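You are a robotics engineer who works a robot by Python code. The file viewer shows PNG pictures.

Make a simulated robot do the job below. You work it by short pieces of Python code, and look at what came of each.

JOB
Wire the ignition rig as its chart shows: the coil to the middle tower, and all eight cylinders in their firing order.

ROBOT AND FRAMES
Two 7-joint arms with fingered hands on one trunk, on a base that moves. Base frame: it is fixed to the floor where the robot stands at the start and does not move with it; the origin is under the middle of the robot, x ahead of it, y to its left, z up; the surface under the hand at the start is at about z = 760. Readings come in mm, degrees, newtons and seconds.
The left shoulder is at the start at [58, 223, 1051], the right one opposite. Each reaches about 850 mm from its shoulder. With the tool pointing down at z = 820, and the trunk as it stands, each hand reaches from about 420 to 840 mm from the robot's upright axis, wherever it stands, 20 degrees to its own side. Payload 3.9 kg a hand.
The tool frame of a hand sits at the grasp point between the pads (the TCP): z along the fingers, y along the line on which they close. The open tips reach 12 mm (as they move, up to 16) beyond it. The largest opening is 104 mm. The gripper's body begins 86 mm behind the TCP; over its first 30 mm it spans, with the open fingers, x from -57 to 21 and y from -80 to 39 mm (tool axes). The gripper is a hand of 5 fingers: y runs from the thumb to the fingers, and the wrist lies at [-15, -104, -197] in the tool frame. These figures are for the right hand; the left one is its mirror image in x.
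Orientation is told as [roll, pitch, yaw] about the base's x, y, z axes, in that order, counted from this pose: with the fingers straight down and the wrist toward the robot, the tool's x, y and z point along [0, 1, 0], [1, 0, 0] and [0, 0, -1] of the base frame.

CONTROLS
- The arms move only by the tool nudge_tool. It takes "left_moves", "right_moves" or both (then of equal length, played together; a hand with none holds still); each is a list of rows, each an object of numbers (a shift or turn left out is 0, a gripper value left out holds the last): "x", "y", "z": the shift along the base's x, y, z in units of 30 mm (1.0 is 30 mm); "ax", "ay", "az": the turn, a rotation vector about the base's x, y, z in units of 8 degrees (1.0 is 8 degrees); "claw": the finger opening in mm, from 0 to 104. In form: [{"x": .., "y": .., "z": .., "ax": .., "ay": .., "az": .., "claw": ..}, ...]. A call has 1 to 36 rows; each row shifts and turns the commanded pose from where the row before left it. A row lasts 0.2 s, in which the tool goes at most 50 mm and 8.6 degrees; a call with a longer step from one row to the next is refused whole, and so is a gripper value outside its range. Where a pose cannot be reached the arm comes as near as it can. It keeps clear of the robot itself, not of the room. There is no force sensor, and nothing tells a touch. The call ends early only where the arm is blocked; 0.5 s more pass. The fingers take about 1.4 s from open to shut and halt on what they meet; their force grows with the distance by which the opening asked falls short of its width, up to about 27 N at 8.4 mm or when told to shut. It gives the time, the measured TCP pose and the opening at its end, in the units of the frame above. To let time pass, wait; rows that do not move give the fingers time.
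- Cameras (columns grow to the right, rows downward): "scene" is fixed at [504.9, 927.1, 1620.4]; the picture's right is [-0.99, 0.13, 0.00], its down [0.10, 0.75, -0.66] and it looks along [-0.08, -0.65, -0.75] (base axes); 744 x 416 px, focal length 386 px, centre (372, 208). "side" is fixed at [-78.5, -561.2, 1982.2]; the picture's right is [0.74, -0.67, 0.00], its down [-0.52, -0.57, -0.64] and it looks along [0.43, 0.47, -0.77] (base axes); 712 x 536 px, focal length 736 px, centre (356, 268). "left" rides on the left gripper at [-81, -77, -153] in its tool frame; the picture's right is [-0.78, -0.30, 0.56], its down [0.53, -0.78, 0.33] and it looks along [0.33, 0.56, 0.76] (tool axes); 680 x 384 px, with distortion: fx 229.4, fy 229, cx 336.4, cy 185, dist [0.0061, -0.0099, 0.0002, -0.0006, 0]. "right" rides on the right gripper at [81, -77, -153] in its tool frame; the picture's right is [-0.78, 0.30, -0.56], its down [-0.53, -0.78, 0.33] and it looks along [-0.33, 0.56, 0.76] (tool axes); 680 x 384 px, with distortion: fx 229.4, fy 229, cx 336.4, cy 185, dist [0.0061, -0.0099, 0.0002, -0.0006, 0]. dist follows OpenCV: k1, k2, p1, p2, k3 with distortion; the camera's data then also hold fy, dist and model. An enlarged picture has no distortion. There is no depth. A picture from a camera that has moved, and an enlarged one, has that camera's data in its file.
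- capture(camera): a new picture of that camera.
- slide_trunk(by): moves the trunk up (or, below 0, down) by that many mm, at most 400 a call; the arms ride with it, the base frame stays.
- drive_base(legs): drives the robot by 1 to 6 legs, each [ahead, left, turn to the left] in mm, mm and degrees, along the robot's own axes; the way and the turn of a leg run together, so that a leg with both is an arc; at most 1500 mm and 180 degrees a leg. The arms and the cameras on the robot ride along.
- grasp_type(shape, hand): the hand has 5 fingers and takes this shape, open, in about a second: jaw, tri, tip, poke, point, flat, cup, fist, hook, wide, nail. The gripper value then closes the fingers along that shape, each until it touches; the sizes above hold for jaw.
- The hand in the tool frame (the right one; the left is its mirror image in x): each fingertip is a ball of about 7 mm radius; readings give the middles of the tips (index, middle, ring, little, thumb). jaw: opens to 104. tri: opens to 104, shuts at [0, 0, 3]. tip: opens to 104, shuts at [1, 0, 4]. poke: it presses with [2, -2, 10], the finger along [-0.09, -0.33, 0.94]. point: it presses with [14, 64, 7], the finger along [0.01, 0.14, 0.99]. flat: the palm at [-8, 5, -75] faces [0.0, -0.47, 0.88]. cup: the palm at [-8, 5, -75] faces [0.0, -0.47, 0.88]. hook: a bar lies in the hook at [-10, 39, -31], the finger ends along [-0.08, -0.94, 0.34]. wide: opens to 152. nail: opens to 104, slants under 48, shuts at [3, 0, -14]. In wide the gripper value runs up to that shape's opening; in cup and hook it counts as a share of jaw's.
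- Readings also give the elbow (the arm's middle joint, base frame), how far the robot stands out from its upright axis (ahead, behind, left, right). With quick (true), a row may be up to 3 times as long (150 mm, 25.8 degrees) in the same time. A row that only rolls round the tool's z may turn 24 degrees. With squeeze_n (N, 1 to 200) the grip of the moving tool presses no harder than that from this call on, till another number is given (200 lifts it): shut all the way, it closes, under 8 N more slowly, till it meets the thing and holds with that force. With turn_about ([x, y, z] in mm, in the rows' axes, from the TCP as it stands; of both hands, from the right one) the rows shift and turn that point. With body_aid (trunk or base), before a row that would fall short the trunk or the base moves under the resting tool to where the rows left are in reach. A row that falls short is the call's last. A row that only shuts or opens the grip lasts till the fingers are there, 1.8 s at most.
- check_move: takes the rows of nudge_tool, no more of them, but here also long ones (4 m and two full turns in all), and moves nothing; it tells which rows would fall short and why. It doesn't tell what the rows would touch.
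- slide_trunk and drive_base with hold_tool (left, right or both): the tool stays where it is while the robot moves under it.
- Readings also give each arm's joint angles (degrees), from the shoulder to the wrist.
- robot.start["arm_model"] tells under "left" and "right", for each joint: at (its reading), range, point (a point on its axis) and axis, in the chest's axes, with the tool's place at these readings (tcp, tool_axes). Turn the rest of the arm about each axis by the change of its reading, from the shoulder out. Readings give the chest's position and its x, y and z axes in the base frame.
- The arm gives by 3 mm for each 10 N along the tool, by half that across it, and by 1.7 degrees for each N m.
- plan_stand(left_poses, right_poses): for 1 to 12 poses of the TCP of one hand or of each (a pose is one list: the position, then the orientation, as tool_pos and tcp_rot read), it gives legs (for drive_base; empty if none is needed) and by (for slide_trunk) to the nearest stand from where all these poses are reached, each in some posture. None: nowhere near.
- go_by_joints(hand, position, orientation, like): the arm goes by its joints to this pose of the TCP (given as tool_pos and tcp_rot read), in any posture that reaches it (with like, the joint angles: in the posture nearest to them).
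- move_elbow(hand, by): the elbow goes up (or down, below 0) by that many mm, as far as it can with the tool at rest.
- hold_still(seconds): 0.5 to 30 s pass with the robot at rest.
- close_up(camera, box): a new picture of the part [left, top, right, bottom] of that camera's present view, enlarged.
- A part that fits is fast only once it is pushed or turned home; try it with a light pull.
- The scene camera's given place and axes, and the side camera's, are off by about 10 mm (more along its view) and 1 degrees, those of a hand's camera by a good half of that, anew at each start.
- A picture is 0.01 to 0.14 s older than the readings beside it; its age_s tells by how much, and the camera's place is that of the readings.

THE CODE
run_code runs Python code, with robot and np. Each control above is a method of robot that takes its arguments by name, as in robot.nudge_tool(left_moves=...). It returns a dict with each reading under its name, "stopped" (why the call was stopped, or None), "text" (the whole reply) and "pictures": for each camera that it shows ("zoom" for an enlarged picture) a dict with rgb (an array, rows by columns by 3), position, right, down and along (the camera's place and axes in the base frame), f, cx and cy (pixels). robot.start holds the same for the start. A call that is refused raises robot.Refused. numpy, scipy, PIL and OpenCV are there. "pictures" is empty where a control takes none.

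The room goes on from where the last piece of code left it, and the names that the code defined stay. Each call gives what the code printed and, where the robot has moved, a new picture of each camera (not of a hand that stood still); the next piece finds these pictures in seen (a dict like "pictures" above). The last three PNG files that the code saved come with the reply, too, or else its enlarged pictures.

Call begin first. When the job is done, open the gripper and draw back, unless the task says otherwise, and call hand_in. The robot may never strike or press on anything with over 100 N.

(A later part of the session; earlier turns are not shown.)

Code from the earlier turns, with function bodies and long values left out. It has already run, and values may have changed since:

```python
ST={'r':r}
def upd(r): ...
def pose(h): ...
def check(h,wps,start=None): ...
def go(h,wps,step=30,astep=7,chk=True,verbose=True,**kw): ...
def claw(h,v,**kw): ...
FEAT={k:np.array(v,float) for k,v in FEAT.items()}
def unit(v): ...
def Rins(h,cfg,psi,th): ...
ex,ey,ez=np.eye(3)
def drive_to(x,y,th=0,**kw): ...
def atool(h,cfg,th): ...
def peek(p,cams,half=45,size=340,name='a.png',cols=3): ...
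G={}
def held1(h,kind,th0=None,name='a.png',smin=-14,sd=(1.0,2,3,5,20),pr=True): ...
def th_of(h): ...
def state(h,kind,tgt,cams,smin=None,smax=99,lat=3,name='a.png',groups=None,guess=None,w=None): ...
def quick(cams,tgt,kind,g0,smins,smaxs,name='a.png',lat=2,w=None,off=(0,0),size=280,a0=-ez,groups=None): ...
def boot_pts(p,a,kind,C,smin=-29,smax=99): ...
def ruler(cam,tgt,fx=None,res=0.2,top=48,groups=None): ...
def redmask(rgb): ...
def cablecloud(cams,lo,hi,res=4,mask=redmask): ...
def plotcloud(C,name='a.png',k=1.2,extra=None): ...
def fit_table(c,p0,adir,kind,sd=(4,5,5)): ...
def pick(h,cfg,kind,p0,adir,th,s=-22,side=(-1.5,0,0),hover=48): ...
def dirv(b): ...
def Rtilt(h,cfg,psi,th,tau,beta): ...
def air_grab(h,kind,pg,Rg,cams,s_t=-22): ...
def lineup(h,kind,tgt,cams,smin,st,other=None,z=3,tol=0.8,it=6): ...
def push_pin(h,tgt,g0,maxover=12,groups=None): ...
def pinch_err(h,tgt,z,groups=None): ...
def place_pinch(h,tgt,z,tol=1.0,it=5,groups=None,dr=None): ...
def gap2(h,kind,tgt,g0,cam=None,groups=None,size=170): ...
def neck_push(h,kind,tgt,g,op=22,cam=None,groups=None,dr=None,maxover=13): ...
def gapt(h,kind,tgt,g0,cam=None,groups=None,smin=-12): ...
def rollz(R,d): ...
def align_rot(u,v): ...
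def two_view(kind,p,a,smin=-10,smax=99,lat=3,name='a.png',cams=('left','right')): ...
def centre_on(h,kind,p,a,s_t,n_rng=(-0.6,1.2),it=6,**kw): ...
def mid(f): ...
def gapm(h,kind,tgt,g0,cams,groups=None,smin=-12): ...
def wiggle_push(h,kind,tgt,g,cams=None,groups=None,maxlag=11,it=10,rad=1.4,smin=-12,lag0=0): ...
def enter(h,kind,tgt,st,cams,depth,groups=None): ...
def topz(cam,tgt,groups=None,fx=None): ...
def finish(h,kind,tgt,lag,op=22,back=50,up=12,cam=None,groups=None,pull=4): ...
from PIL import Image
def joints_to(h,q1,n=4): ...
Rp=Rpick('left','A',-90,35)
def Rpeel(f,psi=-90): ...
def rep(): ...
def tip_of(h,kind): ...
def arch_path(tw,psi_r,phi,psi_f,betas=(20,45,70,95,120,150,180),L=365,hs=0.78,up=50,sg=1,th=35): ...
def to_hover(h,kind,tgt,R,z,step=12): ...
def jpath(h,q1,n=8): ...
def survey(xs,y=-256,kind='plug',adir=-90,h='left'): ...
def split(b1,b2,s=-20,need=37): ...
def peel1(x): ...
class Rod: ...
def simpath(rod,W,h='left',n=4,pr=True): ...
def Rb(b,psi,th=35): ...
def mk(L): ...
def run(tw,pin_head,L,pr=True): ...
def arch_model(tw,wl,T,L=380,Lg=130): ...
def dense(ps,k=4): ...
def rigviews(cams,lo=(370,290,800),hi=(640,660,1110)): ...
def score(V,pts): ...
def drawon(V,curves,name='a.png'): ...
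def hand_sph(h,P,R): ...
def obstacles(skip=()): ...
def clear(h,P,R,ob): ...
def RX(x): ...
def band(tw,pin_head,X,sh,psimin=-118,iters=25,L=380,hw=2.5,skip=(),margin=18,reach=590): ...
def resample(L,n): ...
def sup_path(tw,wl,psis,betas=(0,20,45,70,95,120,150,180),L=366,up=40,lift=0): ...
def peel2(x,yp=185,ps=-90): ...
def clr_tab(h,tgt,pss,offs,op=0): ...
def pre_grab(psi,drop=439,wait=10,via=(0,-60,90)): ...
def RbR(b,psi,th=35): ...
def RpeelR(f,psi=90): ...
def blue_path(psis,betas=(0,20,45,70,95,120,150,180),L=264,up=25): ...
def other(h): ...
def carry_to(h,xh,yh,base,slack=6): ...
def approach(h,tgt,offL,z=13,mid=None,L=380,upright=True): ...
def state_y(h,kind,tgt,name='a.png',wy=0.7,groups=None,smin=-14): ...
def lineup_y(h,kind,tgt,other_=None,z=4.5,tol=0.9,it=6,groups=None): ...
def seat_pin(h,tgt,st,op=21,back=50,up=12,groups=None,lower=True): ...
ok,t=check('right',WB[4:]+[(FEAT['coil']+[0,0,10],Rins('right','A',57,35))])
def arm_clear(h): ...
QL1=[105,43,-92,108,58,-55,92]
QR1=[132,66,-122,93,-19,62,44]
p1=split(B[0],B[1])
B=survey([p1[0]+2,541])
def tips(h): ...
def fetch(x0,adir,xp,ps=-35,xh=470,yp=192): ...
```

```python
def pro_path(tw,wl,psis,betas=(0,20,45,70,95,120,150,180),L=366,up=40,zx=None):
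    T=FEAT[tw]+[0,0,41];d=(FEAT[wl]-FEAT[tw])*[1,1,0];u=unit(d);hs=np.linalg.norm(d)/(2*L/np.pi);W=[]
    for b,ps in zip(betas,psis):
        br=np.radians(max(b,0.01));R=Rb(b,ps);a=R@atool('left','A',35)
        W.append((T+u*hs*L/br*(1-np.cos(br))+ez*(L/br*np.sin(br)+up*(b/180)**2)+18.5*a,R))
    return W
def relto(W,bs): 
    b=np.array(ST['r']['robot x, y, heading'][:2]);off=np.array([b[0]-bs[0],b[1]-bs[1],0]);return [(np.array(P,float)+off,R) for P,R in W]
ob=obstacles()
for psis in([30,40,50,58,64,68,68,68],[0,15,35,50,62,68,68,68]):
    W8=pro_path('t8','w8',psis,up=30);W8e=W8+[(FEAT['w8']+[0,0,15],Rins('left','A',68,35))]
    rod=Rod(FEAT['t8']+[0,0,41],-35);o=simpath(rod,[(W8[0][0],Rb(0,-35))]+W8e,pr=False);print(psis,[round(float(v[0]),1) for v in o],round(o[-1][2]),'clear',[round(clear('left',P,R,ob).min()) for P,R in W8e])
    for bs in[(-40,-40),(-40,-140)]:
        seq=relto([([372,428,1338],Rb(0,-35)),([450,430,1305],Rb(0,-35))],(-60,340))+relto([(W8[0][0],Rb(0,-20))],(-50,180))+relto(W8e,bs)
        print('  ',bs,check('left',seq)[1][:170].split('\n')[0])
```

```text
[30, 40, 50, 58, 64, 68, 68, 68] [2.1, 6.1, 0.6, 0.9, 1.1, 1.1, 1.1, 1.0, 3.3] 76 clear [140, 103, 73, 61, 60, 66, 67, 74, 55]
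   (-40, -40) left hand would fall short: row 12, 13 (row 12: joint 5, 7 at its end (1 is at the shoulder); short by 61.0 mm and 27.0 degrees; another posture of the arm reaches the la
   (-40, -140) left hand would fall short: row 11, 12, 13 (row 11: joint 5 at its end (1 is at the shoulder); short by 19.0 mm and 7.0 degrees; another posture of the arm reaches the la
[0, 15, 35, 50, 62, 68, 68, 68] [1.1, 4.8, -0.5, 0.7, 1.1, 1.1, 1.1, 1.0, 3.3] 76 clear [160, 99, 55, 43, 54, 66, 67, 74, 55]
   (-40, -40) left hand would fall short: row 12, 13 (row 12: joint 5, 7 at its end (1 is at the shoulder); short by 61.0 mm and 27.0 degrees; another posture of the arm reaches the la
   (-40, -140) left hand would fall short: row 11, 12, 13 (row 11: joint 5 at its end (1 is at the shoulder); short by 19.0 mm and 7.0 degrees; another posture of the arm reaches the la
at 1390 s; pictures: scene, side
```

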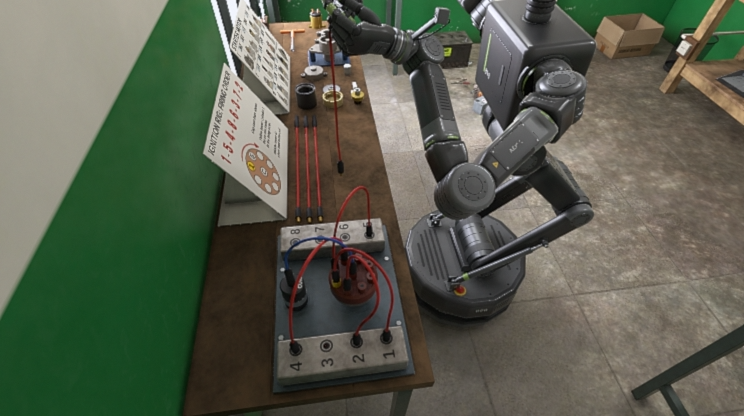

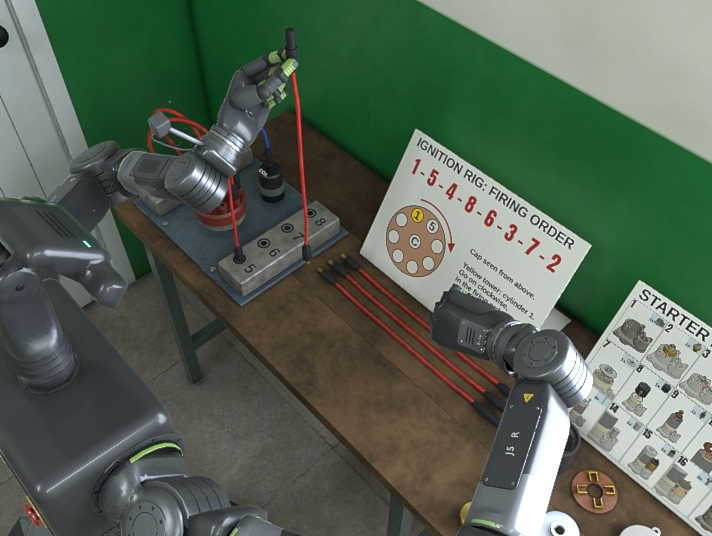

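```python
P=pose('left')[0]
go('left',[(P,Rb(0,-92))],astep=4)
upd(robot.move_elbow(hand='left',by=-90));print(ST['r']['left_joint angles'],ST['r']['left_elbow'])
if ST['r']['left_joint angles'][5]<0:
    go('left',[(P,Rb(0,-35))],astep=4)
    for bs in[(-40,-40),(-40,-140)]:
        W8=pro_path('t8','w8',[15,28,42,54,62,68,68,68],up=30);W8e=W8+[(FEAT['w8']+[0,0,15],Rins('left','A',68,35))]
        seq=relto([([372,428,1338],Rb(0,-35)),([450,430,1305],Rb(0,-35))],(-60,340))+relto([(W8[0][0],Rb(0,-20))],(-50,180))+relto(W8e,bs)
        print('  ',bs,check('left',seq)[1][:170].split('\n')[0])
```

```text
NOT OK left hand would fall short: row 1 (row 1: joint 5 at its end (1 is at the shoulder); short by 1.0 mm and 47.0 degrees; another posture of the arm reaches the last pose; with body_aid the robot looks for a place from which the rows are in reach)
left fingertips at the last pose, as now bent (base frame): [[484.0, 170.0, 1349.0], [470.0, 216.0, 1306.0], [468.0, 212.0, 1288.0], [466.0, 209.0, 1275.0], [458.0, 172.0, 1350.0]]
Traceback (most recent call last):
  File "code179", line 2, in <module>
    go('left',[(P,Rb(0,-92))],astep=4)
    ~~^^^^^^^^^^^^^^^^^^^^^^^^^^^^^^^^
  File "code8", line 22, in go
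    print('NOT OK',t);raise RuntimeError('unreachable')
                      ^^^^^^^^^^^^^^^^^^^^^^^^^^^^^^^^^
RuntimeError: unreachable
at 1390 s; pictures: scene, side
```

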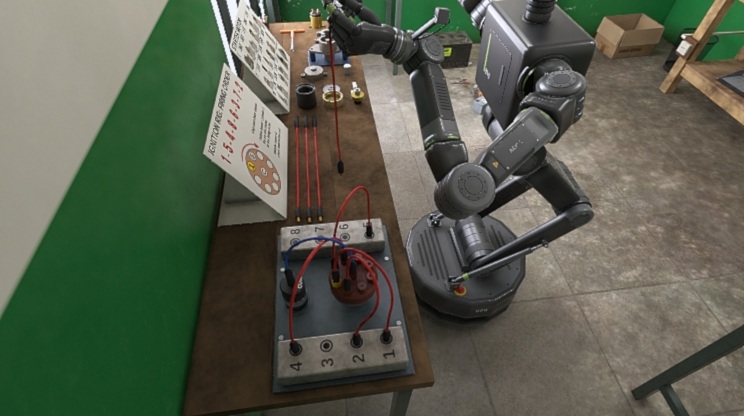

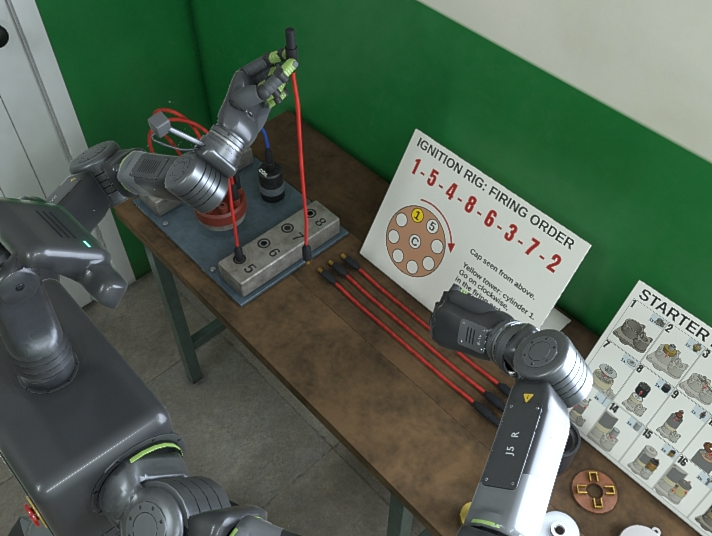

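```python
def Rg3(b,ps,gm): return RX([0,0,0,b,ps,gm])
W8=pro_path('t8','w8',[15,28,42,54,62,68,68,68],up=30);W8e=W8+[(FEAT['w8']+[0,0,15],Rins('left','A',68,35))]
def rest(bs): return relto([([372,428,1338],Rb(0,-35)),([450,430,1305],Rb(0,-35))],(-60,340))+relto([(W8[0][0],Rb(0,-20))],(-50,180))+relto(W8e,bs)
P=pose('left')[0];good=[]
for g1,p1_,g2,dz in[(-15,-90,10,0),(-15,-95,12,-50),(-10,-85,15,-50),(-20,-100,15,0),(0,-90,15,-70)]:
    pre=[(P+[0,0,dz],Rg3(0,-50,g1)),(P+[0,0,dz],Rg3(0,p1_,g1)),(P,Rg3(0,p1_,g2)),(P,Rg3(0,-60,g2/2)),(P,Rb(0,-35))]
    t1=check('left',pre);t2=check('left',pre+rest((-40,-100)));print((g1,p1_,g2,dz),t1[0],t2[1][:120].split('\n')[0])
    if t2[0]: good.append(pre)
```

```text
(-15, -90, 10, 0) True every row is in reach
(-15, -95, 12, -50) True every row is in reach
(-10, -85, 15, -50) False left hand would fall short: row 5, 6, 7, 8, 9, 16, 17, 18 (row 5: joint 3, 5 at its end (1 is at the shoulder); short by
(-20, -100, 15, 0) True every row is in reach
(0, -90, 15, -70) True every row is in reach
at 1390 s; pictures: scene, side
```

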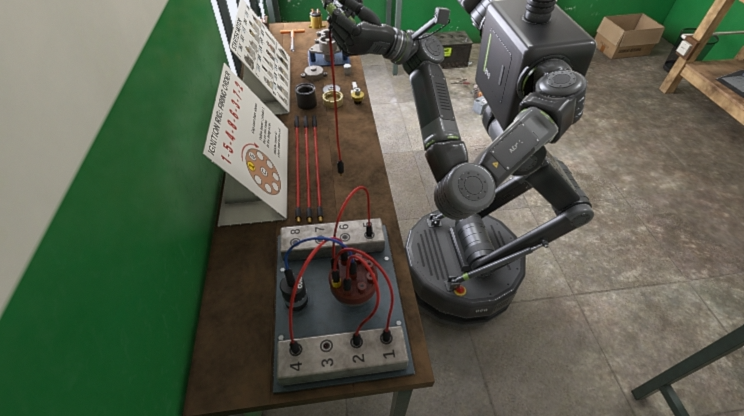

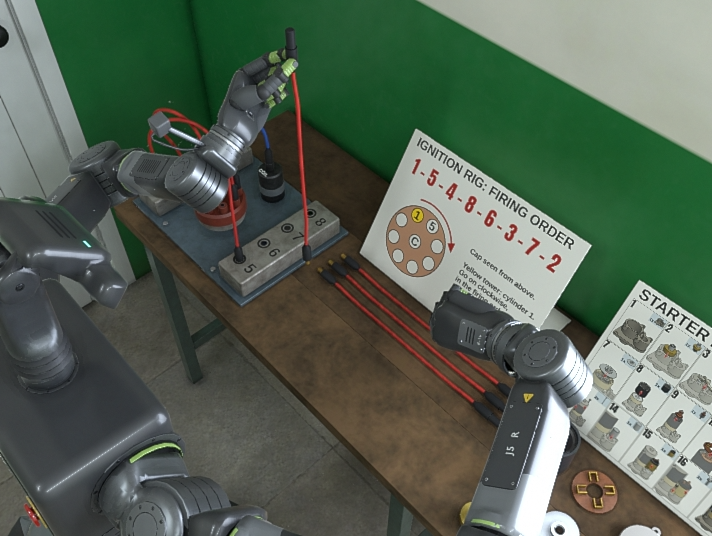

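```python
for w in good[0]: go('left',[w],astep=2.5,step=8)
ok,t=check('left',rest((-40,-100)));print(t[:100].split('\n')[0])
Gl=G['left'];held1('left','plug',sd=(2,3,3,4,8),name='c.png');G['left']=Gl
if ok:
    pg,Rg=pre_grab(5,drop=441,wait=12)
    air_grab('right','pin',pg,Rg,['scene','side']);rep();print(tips('right'))
```

```text
left at [ 470.9  172.  1346.5] [-139.8    0.1   39.7] err [ 0.3 -0.1  0.3] [ 0.1  0.2 -0.3] q [68.1, 39.5, -50.8, 122.6, 144.6, 61.5, 20.0] elb [230.7, 445.8, 1043.9]
left at [ 469.6  172.  1345.3] [-140.2    0.     0.3] err [-1.  -0.1 -0.9] [-0.2 -0.   0.3] q [58.0, 44.4, -34.1, 112.6, 142.8, 9.7, 51.3] elb [189.2, 472.4, 1014.8]
left at [ 473.   172.8 1348.5] [-115.4    0.2   -0.1] err [2.4 0.7 2.3] [-0.4  0.2 -0.1] q [83.5, 60.8, -57.4, 106.8, 139.8, -6.3, 60.3] elb [159.8, 526.9, 1125.5]
left at [ 469.   171.1 1344.3] [-119.8   -0.2   29.8] err [-1.6 -1.  -1.9] [ 0.3 -0.1 -0.2] q [130.9, 58.7, -114.5, 125.6, 164.6, 50.3, 46.2] elb [141.1, 519.3, 1246.9]
NOT OK left hand would fall short: row 1 (row 1: joint 5 at its end (1 is at the shoulder); short by 2.0 mm and 21.0 degrees; another posture of the arm reaches the last pose; with body_aid the robot looks for a place from which the rows are in reach)
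left fingertips at the last pose, as now bent (base frame): [[480.0, 182.0, 1349.0], [434.0, 195.0, 1306.0], [436.0, 192.0, 1288.0], [437.0, 188.0, 1276.0], [464.0, 159.0, 1349.0]]
Traceback (most recent call last):
  File "code181", line 1, in <module>
    for w in good[0]: go('left',[w],astep=2.5,step=8)
                      ~~^^^^^^^^^^^^^^^^^^^^^^^^^^^^^
  File "code8", line 22, in go
    print('NOT OK',t);raise RuntimeError('unreachable')
                      ^^^^^^^^^^^^^^^^^^^^^^^^^^^^^^^^^
RuntimeError: unreachable
at 1402 s; pictures: scene, left, side
```

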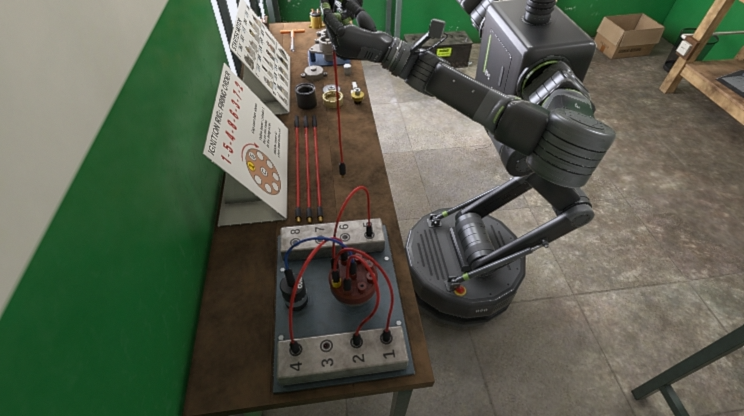

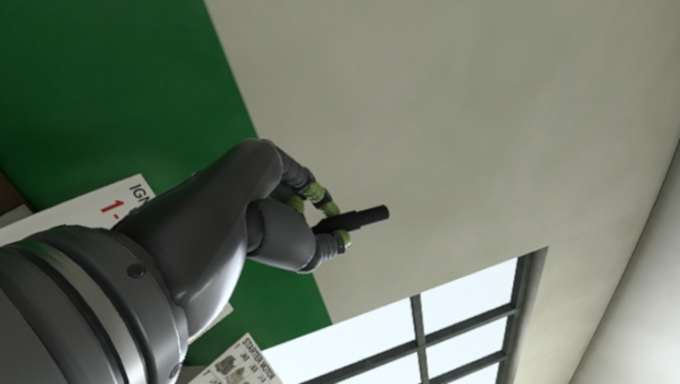

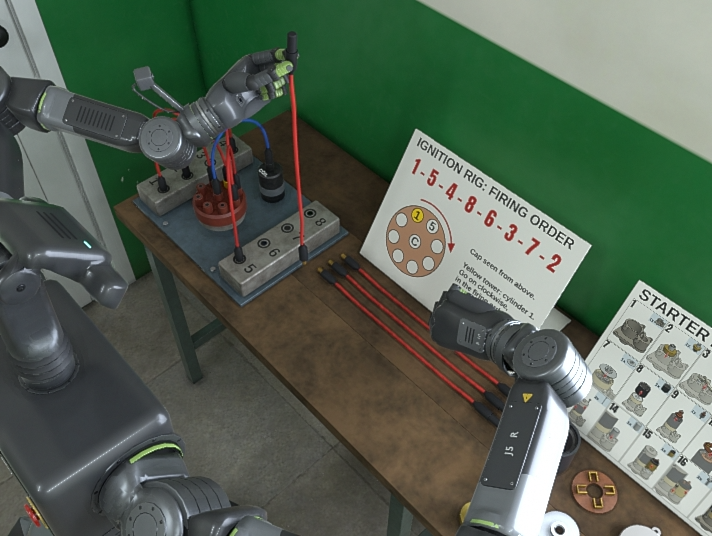

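```python
def q(h='left'): return np.array(ST['r'][h+'_joint angles'])
P=np.array([470,160,1340.])
go('left',[(P,Rg3(0,-80,-8))],astep=3);go('left',[(P,Rg3(0,-100,-5))],astep=3);go('left',[(P,Rg3(0,-112,0))],astep=3)
for i in range(3):
    upd(robot.move_elbow(hand='left',by=-80));print(q(),ST['r']['left_elbow'])
    if ST['r']['left_elbow'][2]<1060: break
```

```text
left at [ 470.1  160.8 1339.8] [-132.9    0.     9.9] err [ 0.1  0.8 -0.2] [ 0.1  0.  -0.1] q [114.2, 58.5, -104.3, 117.3, 131.2, 41.3, 82.2] elb [163.8, 522.6, 1201.6]
left at [ 470.   158.8 1342.1] [-130.1    0.1   -9.9] err [ 0.  -1.2  2.1] [-0.1  0.1  0.1] q [109.7, 59.0, -99.1, 105.4, 83.7, 29.9, 134.9] elb [166.5, 521.9, 1188.9]
left at [ 469.2  160.5 1338. ] [-125.    -0.1  -22.1] err [-0.8  0.5 -2. ] [-0.  -0.1 -0.1] q [116.5, 55.3, -108.7, 94.1, 57.1, 42.0, 166.1] elb [176.0, 507.2, 1214.7]
[105.   56.5 -93.8  94.2  46.7  37.1 171.9] [179.9, 512.9, 1185.0]
[105.1  56.4 -93.9  94.1  46.8  37.1 171.9] [181.0, 511.9, 1186.6]
[105.1  56.4 -93.9  94.1  46.8  37.1 171.9] [181.0, 511.9, 1186.6]
at 1410 s; pictures: scene, left, side
```

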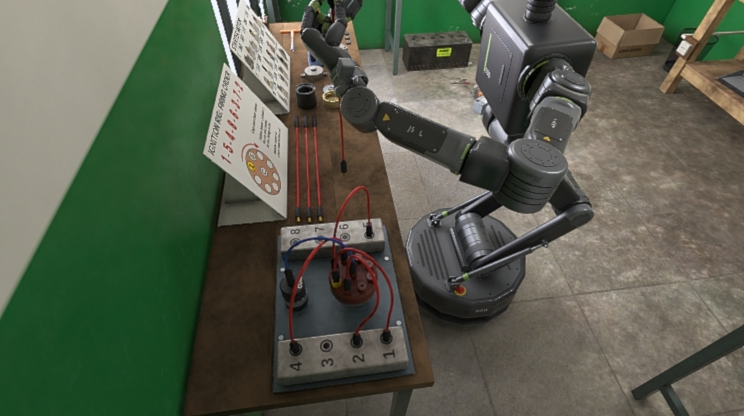

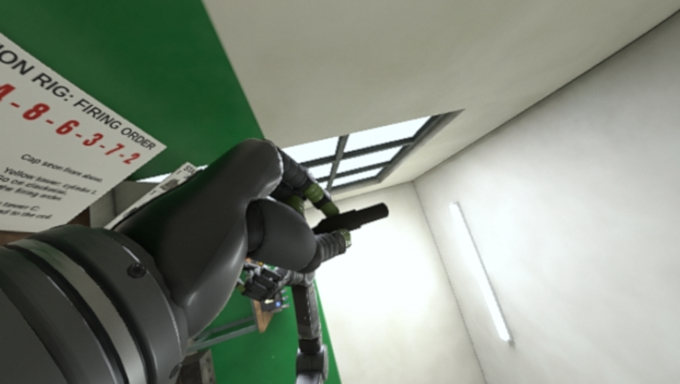

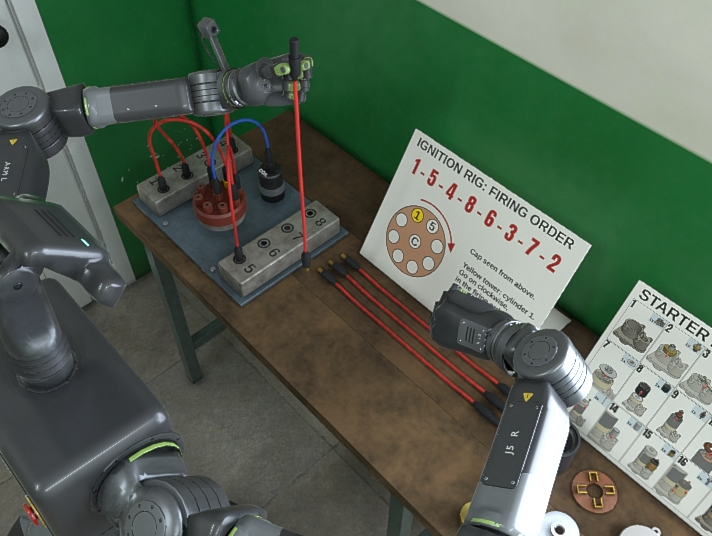

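```python
ps=-112
for i in range(14):
    ps+=4;go('left',[(P,Rb(0,ps))],astep=4,verbose=False,chk=False)
    if ST['r']['left_elbow'][2]>960: upd(robot.move_elbow(hand='left',by=-60))
    print(ps,q(),ST['r']['left_elbow'])
    if q()[5]<-25: break
```

```text
-108 [ 97.7  57.6 -82.2  97.3  42.2  28.6 172.6] [177.7, 516.9, 1160.4]
-104 [ 90.9  57.9 -73.  100.5  40.2  21.2 170.6] [179.0, 515.6, 1138.1]
-100 [ 81.5  57.3 -61.  103.7  33.4  13.8 172.2] [175.7, 518.1, 1115.3]
-96 [ 74.5  55.5 -51.8 106.9  30.4   6.6 170.7] [178.3, 513.0, 1090.6]
-92 [ 71.2  54.6 -46.9 109.4  30.1   0.3 168.3] [175.8, 509.1, 1079.7]
-88 [ 55.6  39.9 -21.6 112.   67.9 -18.9 115.7] [200.2, 457.5, 999.3]
-84 [ 49.9   6.9   4.9 114.7  59.  -50.7  96. ] [232.7, 291.2, 936.3]
at 1423 s; pictures: scene, left, side
```

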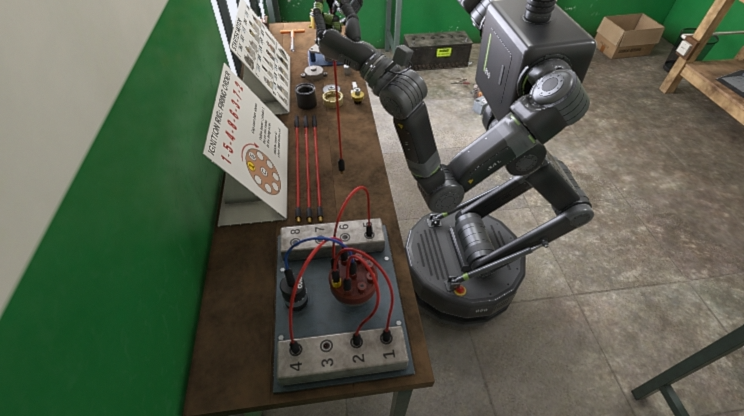

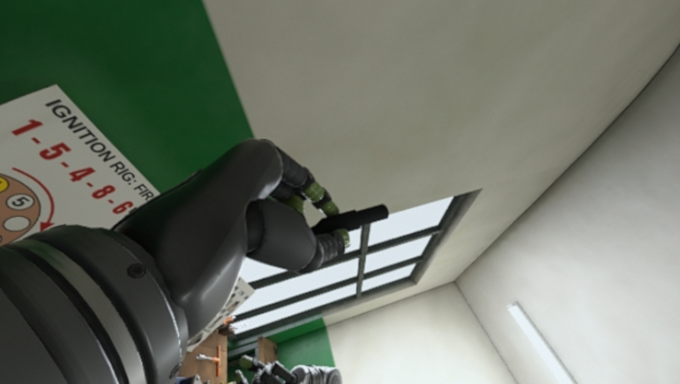

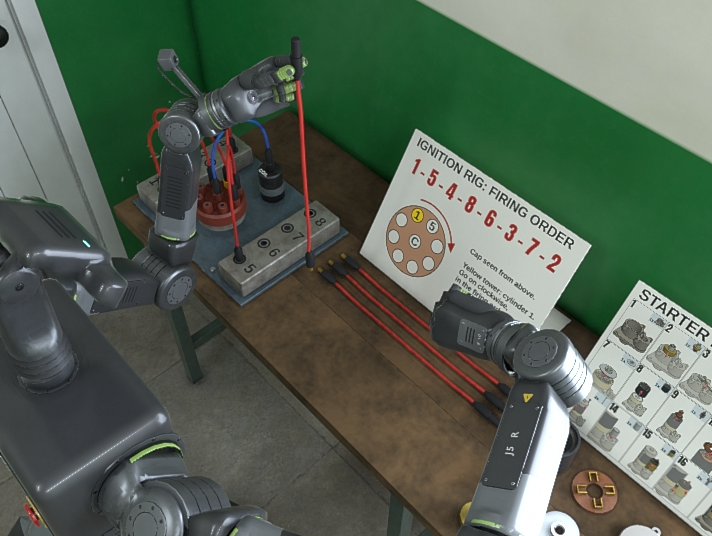

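```python
go('left',[([470,170,1346],Rb(0,-35))],astep=3)
upd(robot.move_elbow(hand='left',by=50));print(q(),ST['r']['left_elbow'])
ok,t=check('left',rest((-40,-100)));print(t[:100].split('\n')[0])
Gl=G['left'];held1('left','plug',sd=(2,3,3,4,8),name='c.png');G['left']=Gl
if ok:
    pg,Rg=pre_grab(5,drop=441,wait=12)
    air_grab('right','pin',pg,Rg,['scene','side']);rep();print(tips('right'))
```

```text
left at [ 471.3  171.2 1347.3] [-124.8    0.1   54.9] err [1.3 1.2 1.3] [ 0.   0.2 -0.1] q [51.9, 6.6, -20.0, 126.8, -26.2, -63.0, 135.9] elb [240.4, 280.3, 942.2]
[ 60.5  22.9 -33.2 126.7 -25.5 -71.7 155.2] [251.3, 367.9, 993.6]
every row is in reach
  t 1428.7 op 14.1 n=[(75, 81)] rms=0.09 left in tool: shoulder [-16.1   1.9  16.4] th 35.8 ay 0.2 grip s -20.6 axis pt [0.6 1.8 4.3]
right at [407.3 167.2 932.5] [-55.1   0.3  95. ] err [0.7 1.8 2.1] [-0.3 -0.1  0. ] q [113.3, 1.6, -124.7, 113.2, 11.0, -46.8, 50.5] elb [296.3, -189.2, 1244.7]
boot [472.3 170.7 905.8] axis% [   0.6    0.3 -100. ] miss [(-0.0, -0.0), (-0.0, 0.1)] ang [0.0, 0.0] ['n=[(70, 70)] rms=0.29', 'n=[(66, 66)] rms=0.09']
  air [ -1.   -0.3 -22.7] n=[(66, 66)] rms=0.11
  air [ -2.2  -1.5 -21.8] n=[(66, 66)] rms=0.10
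  air [  3.3   2.1 -19. ] n=[(66, 66)] rms=0.11
  air [ -0.    1.3 -23.3] n=[(66, 66)] rms=0.10
  air [  0.1   1.4 -23.3] n=[(66, 66)] rms=0.10
20 20.1; 16.5 15.0; 0 13.2; 
  t 1461.6 op 13.2 n=[(58, 58)] rms=0.10 right in tool: shoulder [17.3 -1.6 19.6] th 39.2 ay -1.2 grip s -23.6 axis pt [-1.  -1.1  4.7]
t 1461.6 base [-44.1, 28.8, -0.4] chest [-54.7, 29.9, 1146.5] [-262.0, 130.0]
  left [470.7, 174.4, 1346.3] [-124.9, 0.1, 54.9] op 14.4 q [60.4, 23.0, -33.1, 126.9, -25.3, -71.7, 155.0] elb [249.1, 366.1, 993.8]
  right [468.6, 168.4, 931.3] [-55.0, 0.0, 95.0] op 13.2 q [106.3, 5.8, -119.9, 101.6, 14.1, -37.0, 37.7] elb [305.5, -211.5, 1206.6]
24.65177478397854
at 1462 s; pictures: scene, right, left, side, c.png, b.png, a.png
```

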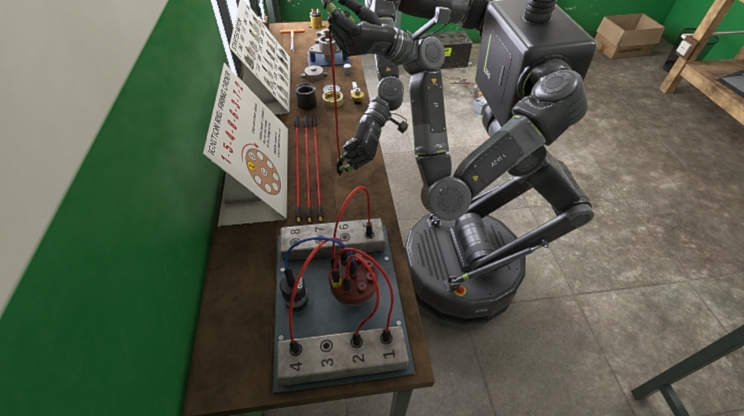

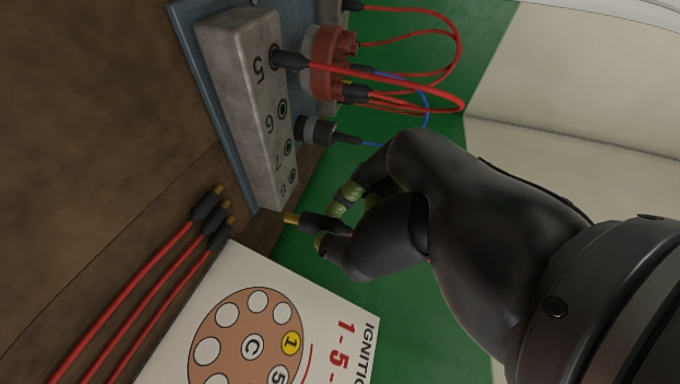

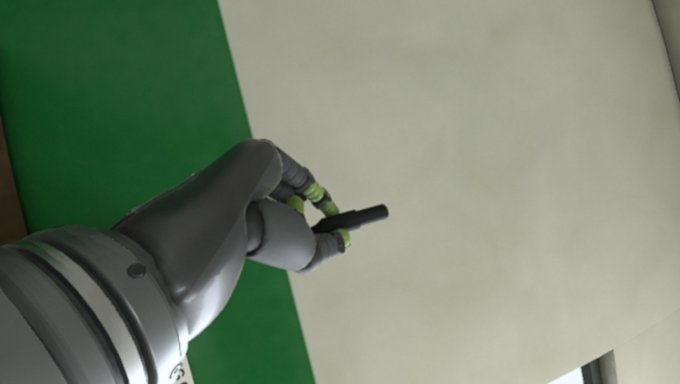

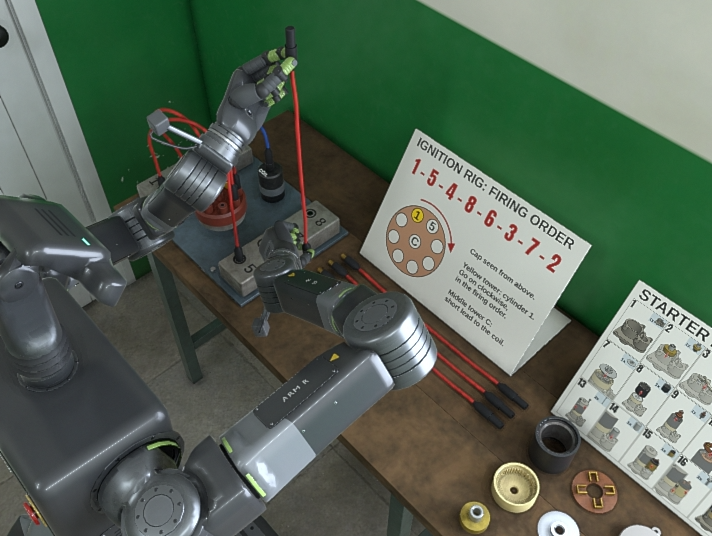

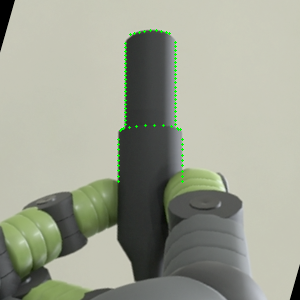

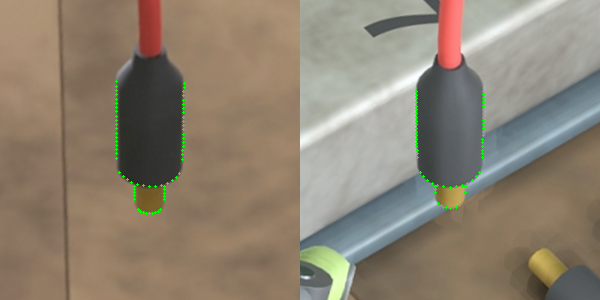

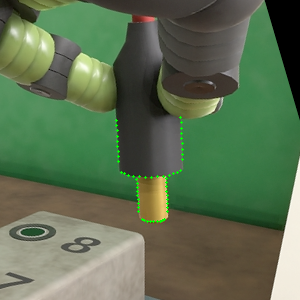

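```python
carry_to('right',372,422,(-75,325))
approach('right','t8',(-15,0),mid=[(-30,0,6)],upright=False)
peek(FEAT['t8']+[0,0,20],['right','scene','side'],half=50,name='b.png')
st=state('right','pin','t8',['right','scene'],smin=[-14,-29])
```

```text
base [-142.2, 23.2, -0.2] L [372.2, 171.6, 1340.1] R [370.2, 168.5, 930.4] out [536.0, 388.0, 399.0, 305.0] t 1465.2
base [-141.0, 282.6, -0.2] L [374.4, 426.4, 1340.9] R [370.9, 423.5, 931.6] out [535.0, 388.0, 396.0, 308.0] t 1467.3
base [-76.7, 327.8, -0.1] L [372.5, 428.4, 1342.1] R [371.7, 425.4, 931.8] out [468.0, 388.0, 357.0, 351.0] t 1469.8
t 1469.8 base [-76.7, 327.8, -0.1] chest [-86.8, 328.3, 1147.2] [-262.0, 130.0]
  left [372.5, 428.4, 1342.1] [-124.9, 0.1, 55.0] op 14.4 q [59.3, 12.4, -37.9, 136.4, -33.7, -83.4, 145.6] elb [229.2, 609.0, 976.7]
  right [371.7, 425.4, 931.8] [-54.9, -0.1, 95.3] op 14.6 q [106.6, 12.9, -119.9, 119.2, 9.9, -48.2, 39.4] elb [271.4, 47.5, 1207.8]
left [432.9, 422.9, 1334.3] [-124.9, 0.2, 55.0] op 14.4 q [58.3, 12.9, -36.8, 125.5, -34.5, -73.0, 151.7] elb [224.1, 610.3, 973.9]
right [446.5, 422.9, 922.4] [-54.9, -0.1, 95.3] op 14.8 q [105.2, 13.4, -121.2, 105.0, 9.6, -34.2, 37.2] elb [266.0, 44.1, 1197.5]
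boot [453.3 423.3 896.9] axis% [   0.2   -1.4 -100. ] miss [(-0.0, 0.0), (-0.0, -0.2)] ang [-0.0, -0.0] ['n=[(54, 60)] rms=0.15', 'n=[(49, 64)] rms=0.20']
  tip-hole [-1.52, 1.12, 12.07] shoulder-hole [-1.6, 1.3, 27.1] tilt [0.1, -0.8] | th 35.1 ay -0.9 s -24.1 axpt [-2.3  0.6  6.8] op 14.9 holes [7, 99]
at 1473 s; pictures: scene, right, left, side, b.png, a.png
```

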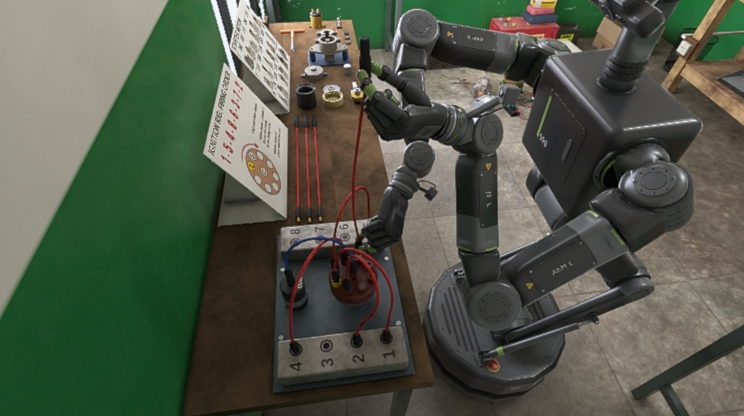

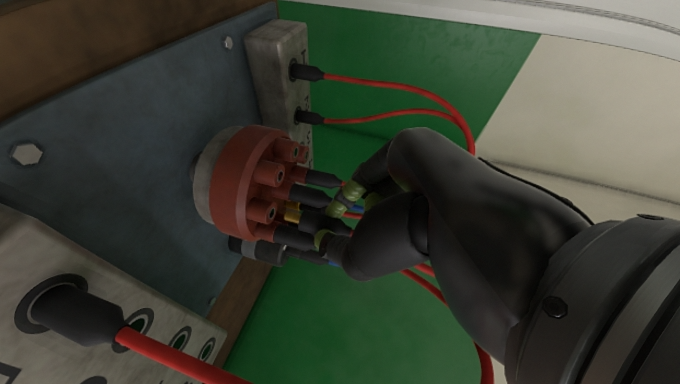

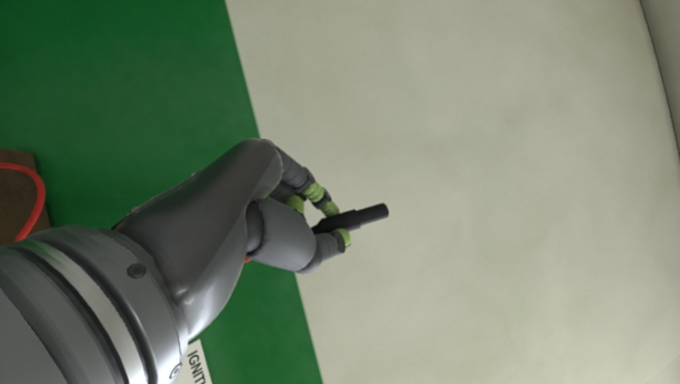

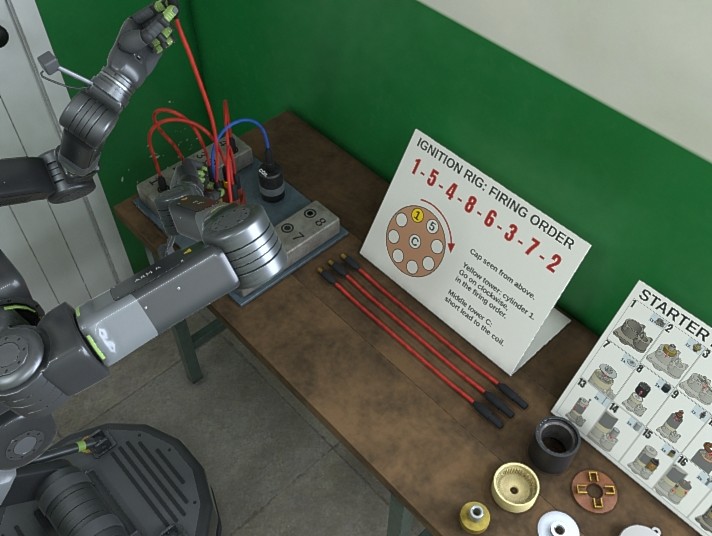

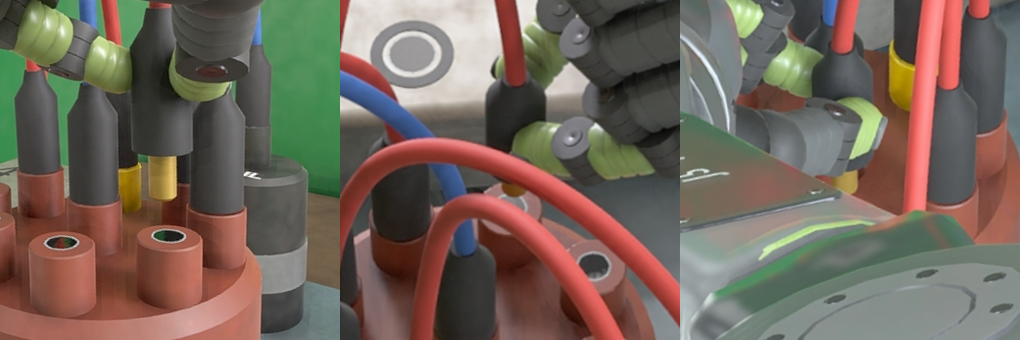

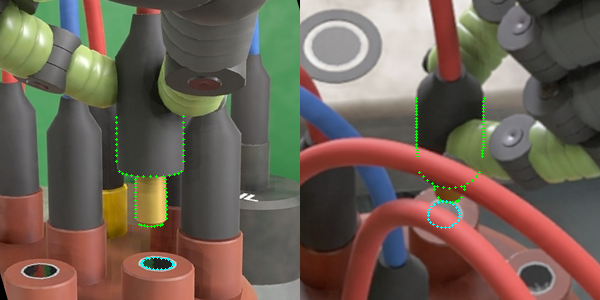

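```python
cams=['right','scene'];sm=[-14,-29]
st=lineup('right','pin','t8',cams,sm,st,other=[0,0,-7],z=4.5,tol=0.9);Image.open('a.png').save('c.png')
s1=state_y('right','pin','t8',name=None)
if np.linalg.norm((s1[2]-st[2])[:2])<2.2: g,lag=seat_pin('right','t8',st)
```

```text
boot [455.2 421.9 889.3] axis% [  -0.1   -1.7 -100. ] miss [(-0.0, 0.0), (-0.0, -0.3)] ang [-0.0, -0.0] ['n=[(55, 60)] rms=0.14', 'n=[(39, 62)] rms=0.13']
  tip-hole [0.26, -0.25, 4.47] shoulder-hole [0.3, 0.0, 19.5] tilt [-0.0, -1.0] | th 35.0 ay -1.1 s -24.3 axpt [-0.6  1.3  4.3] op 14.9 holes [7, 99]
   n=[(57, 58)] rms=0.15 x=[ 0.   1.7 -0.7 -0.1 -3.1]
  tip-hole [0.38, -0.23, 5.26] shoulder-hole [-0.3, -0.4, 20.2] tilt [2.7, 0.5] | th 37.8 ay 0.1 s -23.5 axpt [0.5 0.5 2.9] op 14.9 holes [7]
    tips mid y -0.4 depth shift -1.6 -> tip-hole [-1.0, -1.0, 5.6] axpt [ 1.3 -0.1  1.8]
  entered: gap 12.1 lat [-0.1  0.2] tilt [ 0.7 -1.2] n=[(37, 37)] rms=0.09 holes 6 gaps [12.1]
  gap 10.31 tilt [1.7, -2.9] lag 3.1 slip 0.1 wig 0 n=[(35, 35)] rms=0.09 holes 6 gaps [10.3]
  gap 7.29 tilt [1.4, -2.5] lag 3.7 slip 1.5 wig 0 n=[(29, 29)] rms=0.08 holes 6 gaps [7.3]
  gap 6.84 tilt [0.9, -1.6] lag 8.4 slip 1.4 wig 0 n=[(29, 29)] rms=0.09 holes 6 gaps [6.8]
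  gap 4.37 tilt [0.5, -0.9] lag 7.7 slip 2.2 wig 1 n=[(29, 29)] rms=0.07 holes 6 gaps [4.4]
  gap 3.89 tilt [0.8, -1.5] lag 10.8 slip 1.9 wig 0 n=[(29, 29)] rms=0.06 holes 6 gaps [3.9]
  gap -0.51 tilt [0.2, -0.3] lag 6.6 slip 1.9 wig 1 n=[(29, 29)] rms=0.10 holes 6 gaps [-0.5]
  pressed top None [448.9 422.1 892.1]
  pulled top 41.5 [449.6 420.7 894.1]
  free top None
t 1494.1 base [-76.8, 327.8, -0.1] chest [-86.2, 328.6, 1149.5] [-262.0, 130.0]
  left [434.0, 423.9, 1308.1] [-124.8, 0.2, 55.0] op 13.1 q [52.8, 13.6, -37.3, 126.3, -38.2, -70.0, 153.9] elb [208.3, 614.6, 951.5]
  right [401.8, 414.3, 907.3] [-54.9, -0.1, 95.3] op 20.2 q [101.5, 15.4, -120.8, 113.4, 5.2, -42.7, 37.7] elb [268.0, 30.9, 1183.8]
at 1494 s; pictures: scene, right, left, side, c.png, b.png, a.png
```

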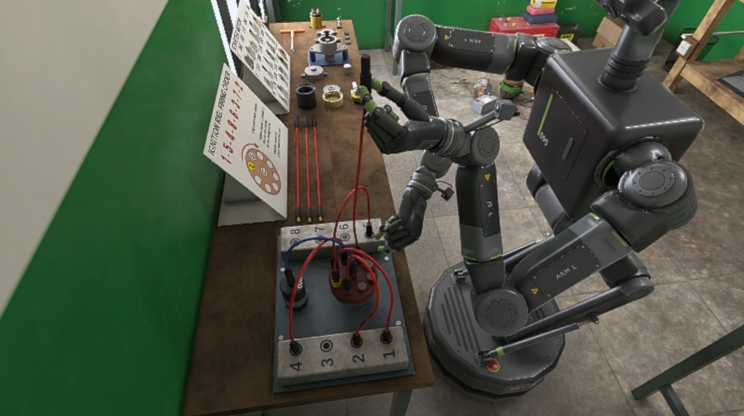

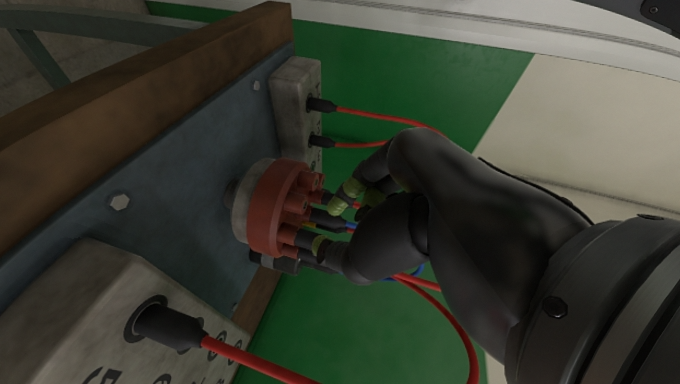

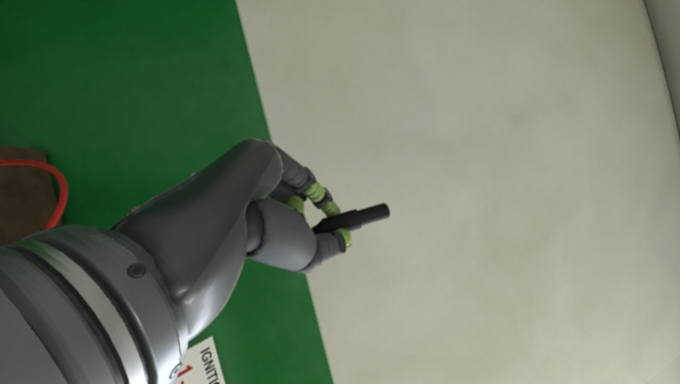

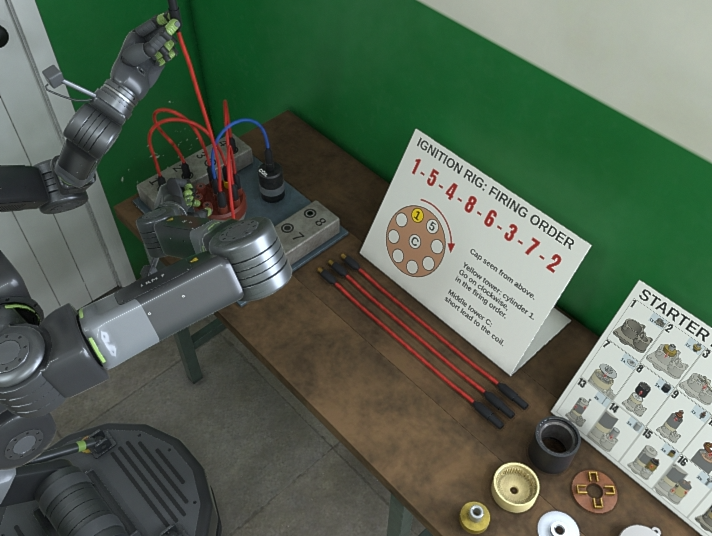

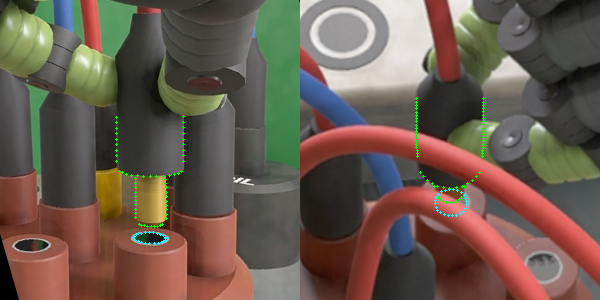

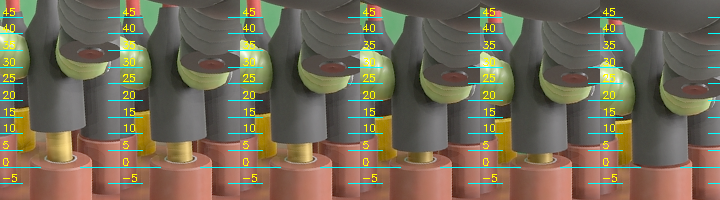

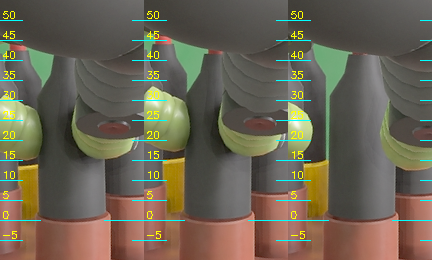

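```python
def park_right():
    RR=pose('right')[1];P=pose('right')[0];b=ST['r']['robot x, y, heading']
    go('right',[([355,P[1]-5,935],RR),([355,b[1]-70,990],Rins('right','A',15,35)),([b[0]+490,b[1]-245,1135],Rins('right','A',35,35))],step=22)
park_right()
W8=pro_path('t8','w8',[15,28,42,54,62,68,68,68],up=30);W8e=W8+[(FEAT['w8']+[0,0,15],Rins('left','A',68,35))]
go('left',[(W8[0][0],Rb(0,-30))],step=6)
drive_to(-55,150,hold_tool='left');go('left',[(W8[0][0],Rb(0,-10))],astep=3)
drive_to(-40,-90,hold_tool='left');rep();print(arm_clear('left'))
print(check('left',W8e)[1][:200])
```

```text
right at [ 411.5   81.8 1135.2] [-55.   -0.4 124.8] err [-1.7 -1.   0.2] [ 0.3  0.2 -0.2] q [136.0, 67.5, -124.2, 95.4, -18.9, 60.9, 45.6] elb [59.6, -193.2, 1231.0]
left at [ 455.6  423.7 1295.6] [-124.9   -0.3   60.2] err [0.7 1.8 0.3] [ 0.3 -0.1  0.2] q [52.2, 11.5, -38.2, 120.8, -45.6, -68.9, 156.1] elb [207.1, 601.7, 942.9]
base [-53.2, 146.2, -0.2] L [452.7, 423.5, 1295.1] R [433.2, -96.1, 1135.8] out [527.0, 388.0, 505.0, 591.0] t 1505.4
left at [ 456.5  420.5 1297.6] [-124.8    0.3   80. ] err [ 1.6 -1.4  2.3] [-0.3  0.2 -0. ] q [43.5, 21.3, -19.1, 127.5, -45.3, -68.7, 148.2] elb [184.7, 483.8, 922.8]
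base [-36.3, -87.5, 0.1] L [455.0, 421.6, 1297.0] R [447.1, -333.5, 1135.7] out [512.0, 388.0, 566.0, 591.0] t 1513.1
t 1513.1 base [-36.3, -87.5, 0.1] chest [-52.8, -91.2, 1146.8] [-262.0, 129.0]
  left [455.0, 421.6, 1297.0] [-124.9, 0.4, 80.0] op 14.3 q [24.3, 47.9, 15.7, 116.2, -16.5, -42.2, 159.2] elb [85.1, 379.0, 952.7]
  right [447.1, -333.5, 1135.7] [-55.0, -0.3, 125.0] op 20.2 q [136.1, 67.6, -124.2, 95.4, -19.0, 61.0, 45.7] elb [97.5, -610.9, 1230.8]
169
every row is in reach
left fingertips at the last pose, as now bent (base frame): [[622.0, 315.0, 826.0], [591.0, 278.0, 869.0], [591.0, 283.0, 887.0], [590.0, 286.0, 899.0], [597.0, 325.0, 826.0]]
at 1513 s; pictures: scene, right, left, side
```

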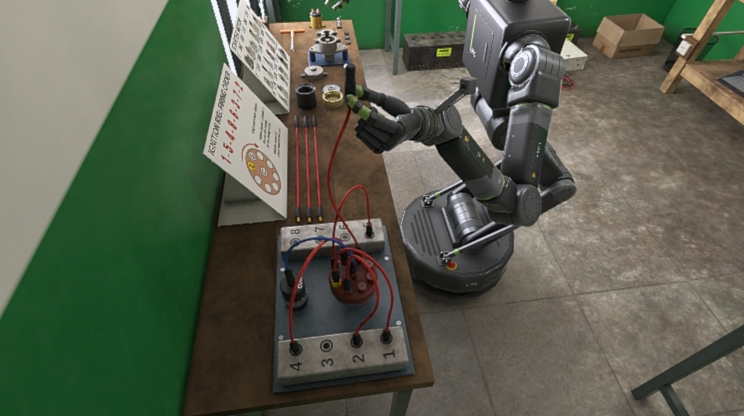

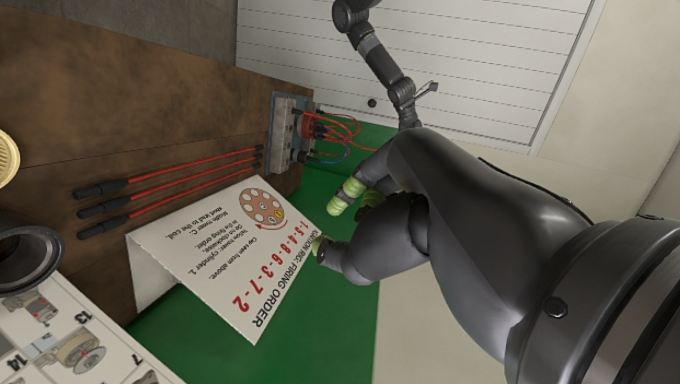

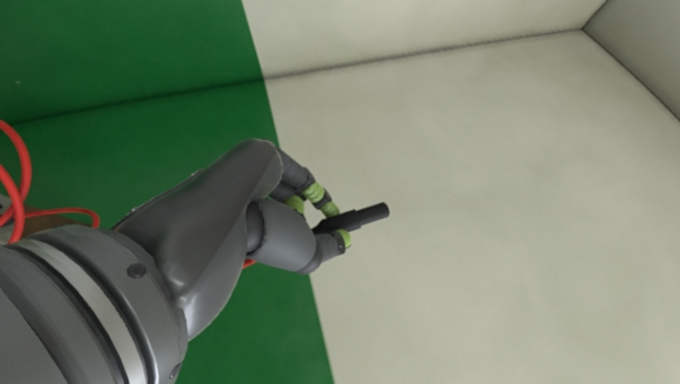

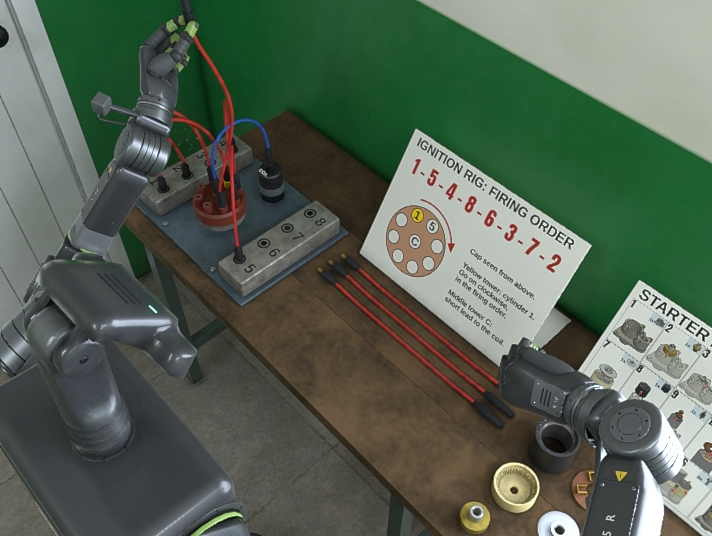

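```python
def roll(W,h='left'):
    for w in W:
        go(h,[w],step=16,astep=5,verbose=False);c=arm_clear(h);print('  ',ST['r'][h+'_tool_pos'],q(h),ST['r'][h+'_elbow'],'arm clear',c)
        if c<0: raise RuntimeError('arm close')
roll(W8)
Gl=G['left'];held1('left','plug',sd=(2,3,3,6,8),name='c.png')
```

```text
[455.3, 419.0, 1295.3] [ 37.6  27.8   9.5 113.7 -48.4 -53.2 147.4] [165.6, 288.1, 916.0] arm clear 129
   [500.1, 388.8, 1285.8] [ 39.4  28.5   0.5 102.4 -73.9 -48.6 152.2] [171.1, 288.8, 924.0] arm clear 85
   [554.7, 353.2, 1254.2] [ 41.1  32.3 -10.1  92.8 -88.4 -48.  144.1] [171.0, 303.8, 938.9] arm clear 49
   [598.0, 326.0, 1204.9] [ 40.8  32.6 -14.9  89.7 -88.5 -42.5 121.7] [173.8, 305.6, 936.0] arm clear 38
   [628.2, 308.4, 1136.4] [ 38.6  32.8 -17.1  90.6 -73.  -35.6  88.5] [164.4, 303.6, 928.2] arm clear 39
   [639.7, 302.1, 1067.3] [ 40.8  36.9 -26.1  92.2 -44.5 -42.8  51.5] [164.8, 319.7, 945.1] arm clear 51
   [634.6, 304.9, 986.0] [ 47.6  44.2 -39.4  91.8 -13.1 -51.8  22.5] [168.4, 351.4, 980.1] arm clear 48
   [606.8, 321.5, 921.8] [ 54.7  45.4 -48.2  88.    9.2 -65.5  -3.4] [184.6, 354.8, 1004.6] arm clear 45
  t 1527.7 op 14.2 n=[(78, 81)] rms=0.11 left in tool: shoulder [-17.8  -0.1  16.1] th 30.6 ay 1.0 grip s -21.7 axis pt [ 0.9 -0.5  5.1]
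at 1528 s; pictures: scene, left, side, c.png
```

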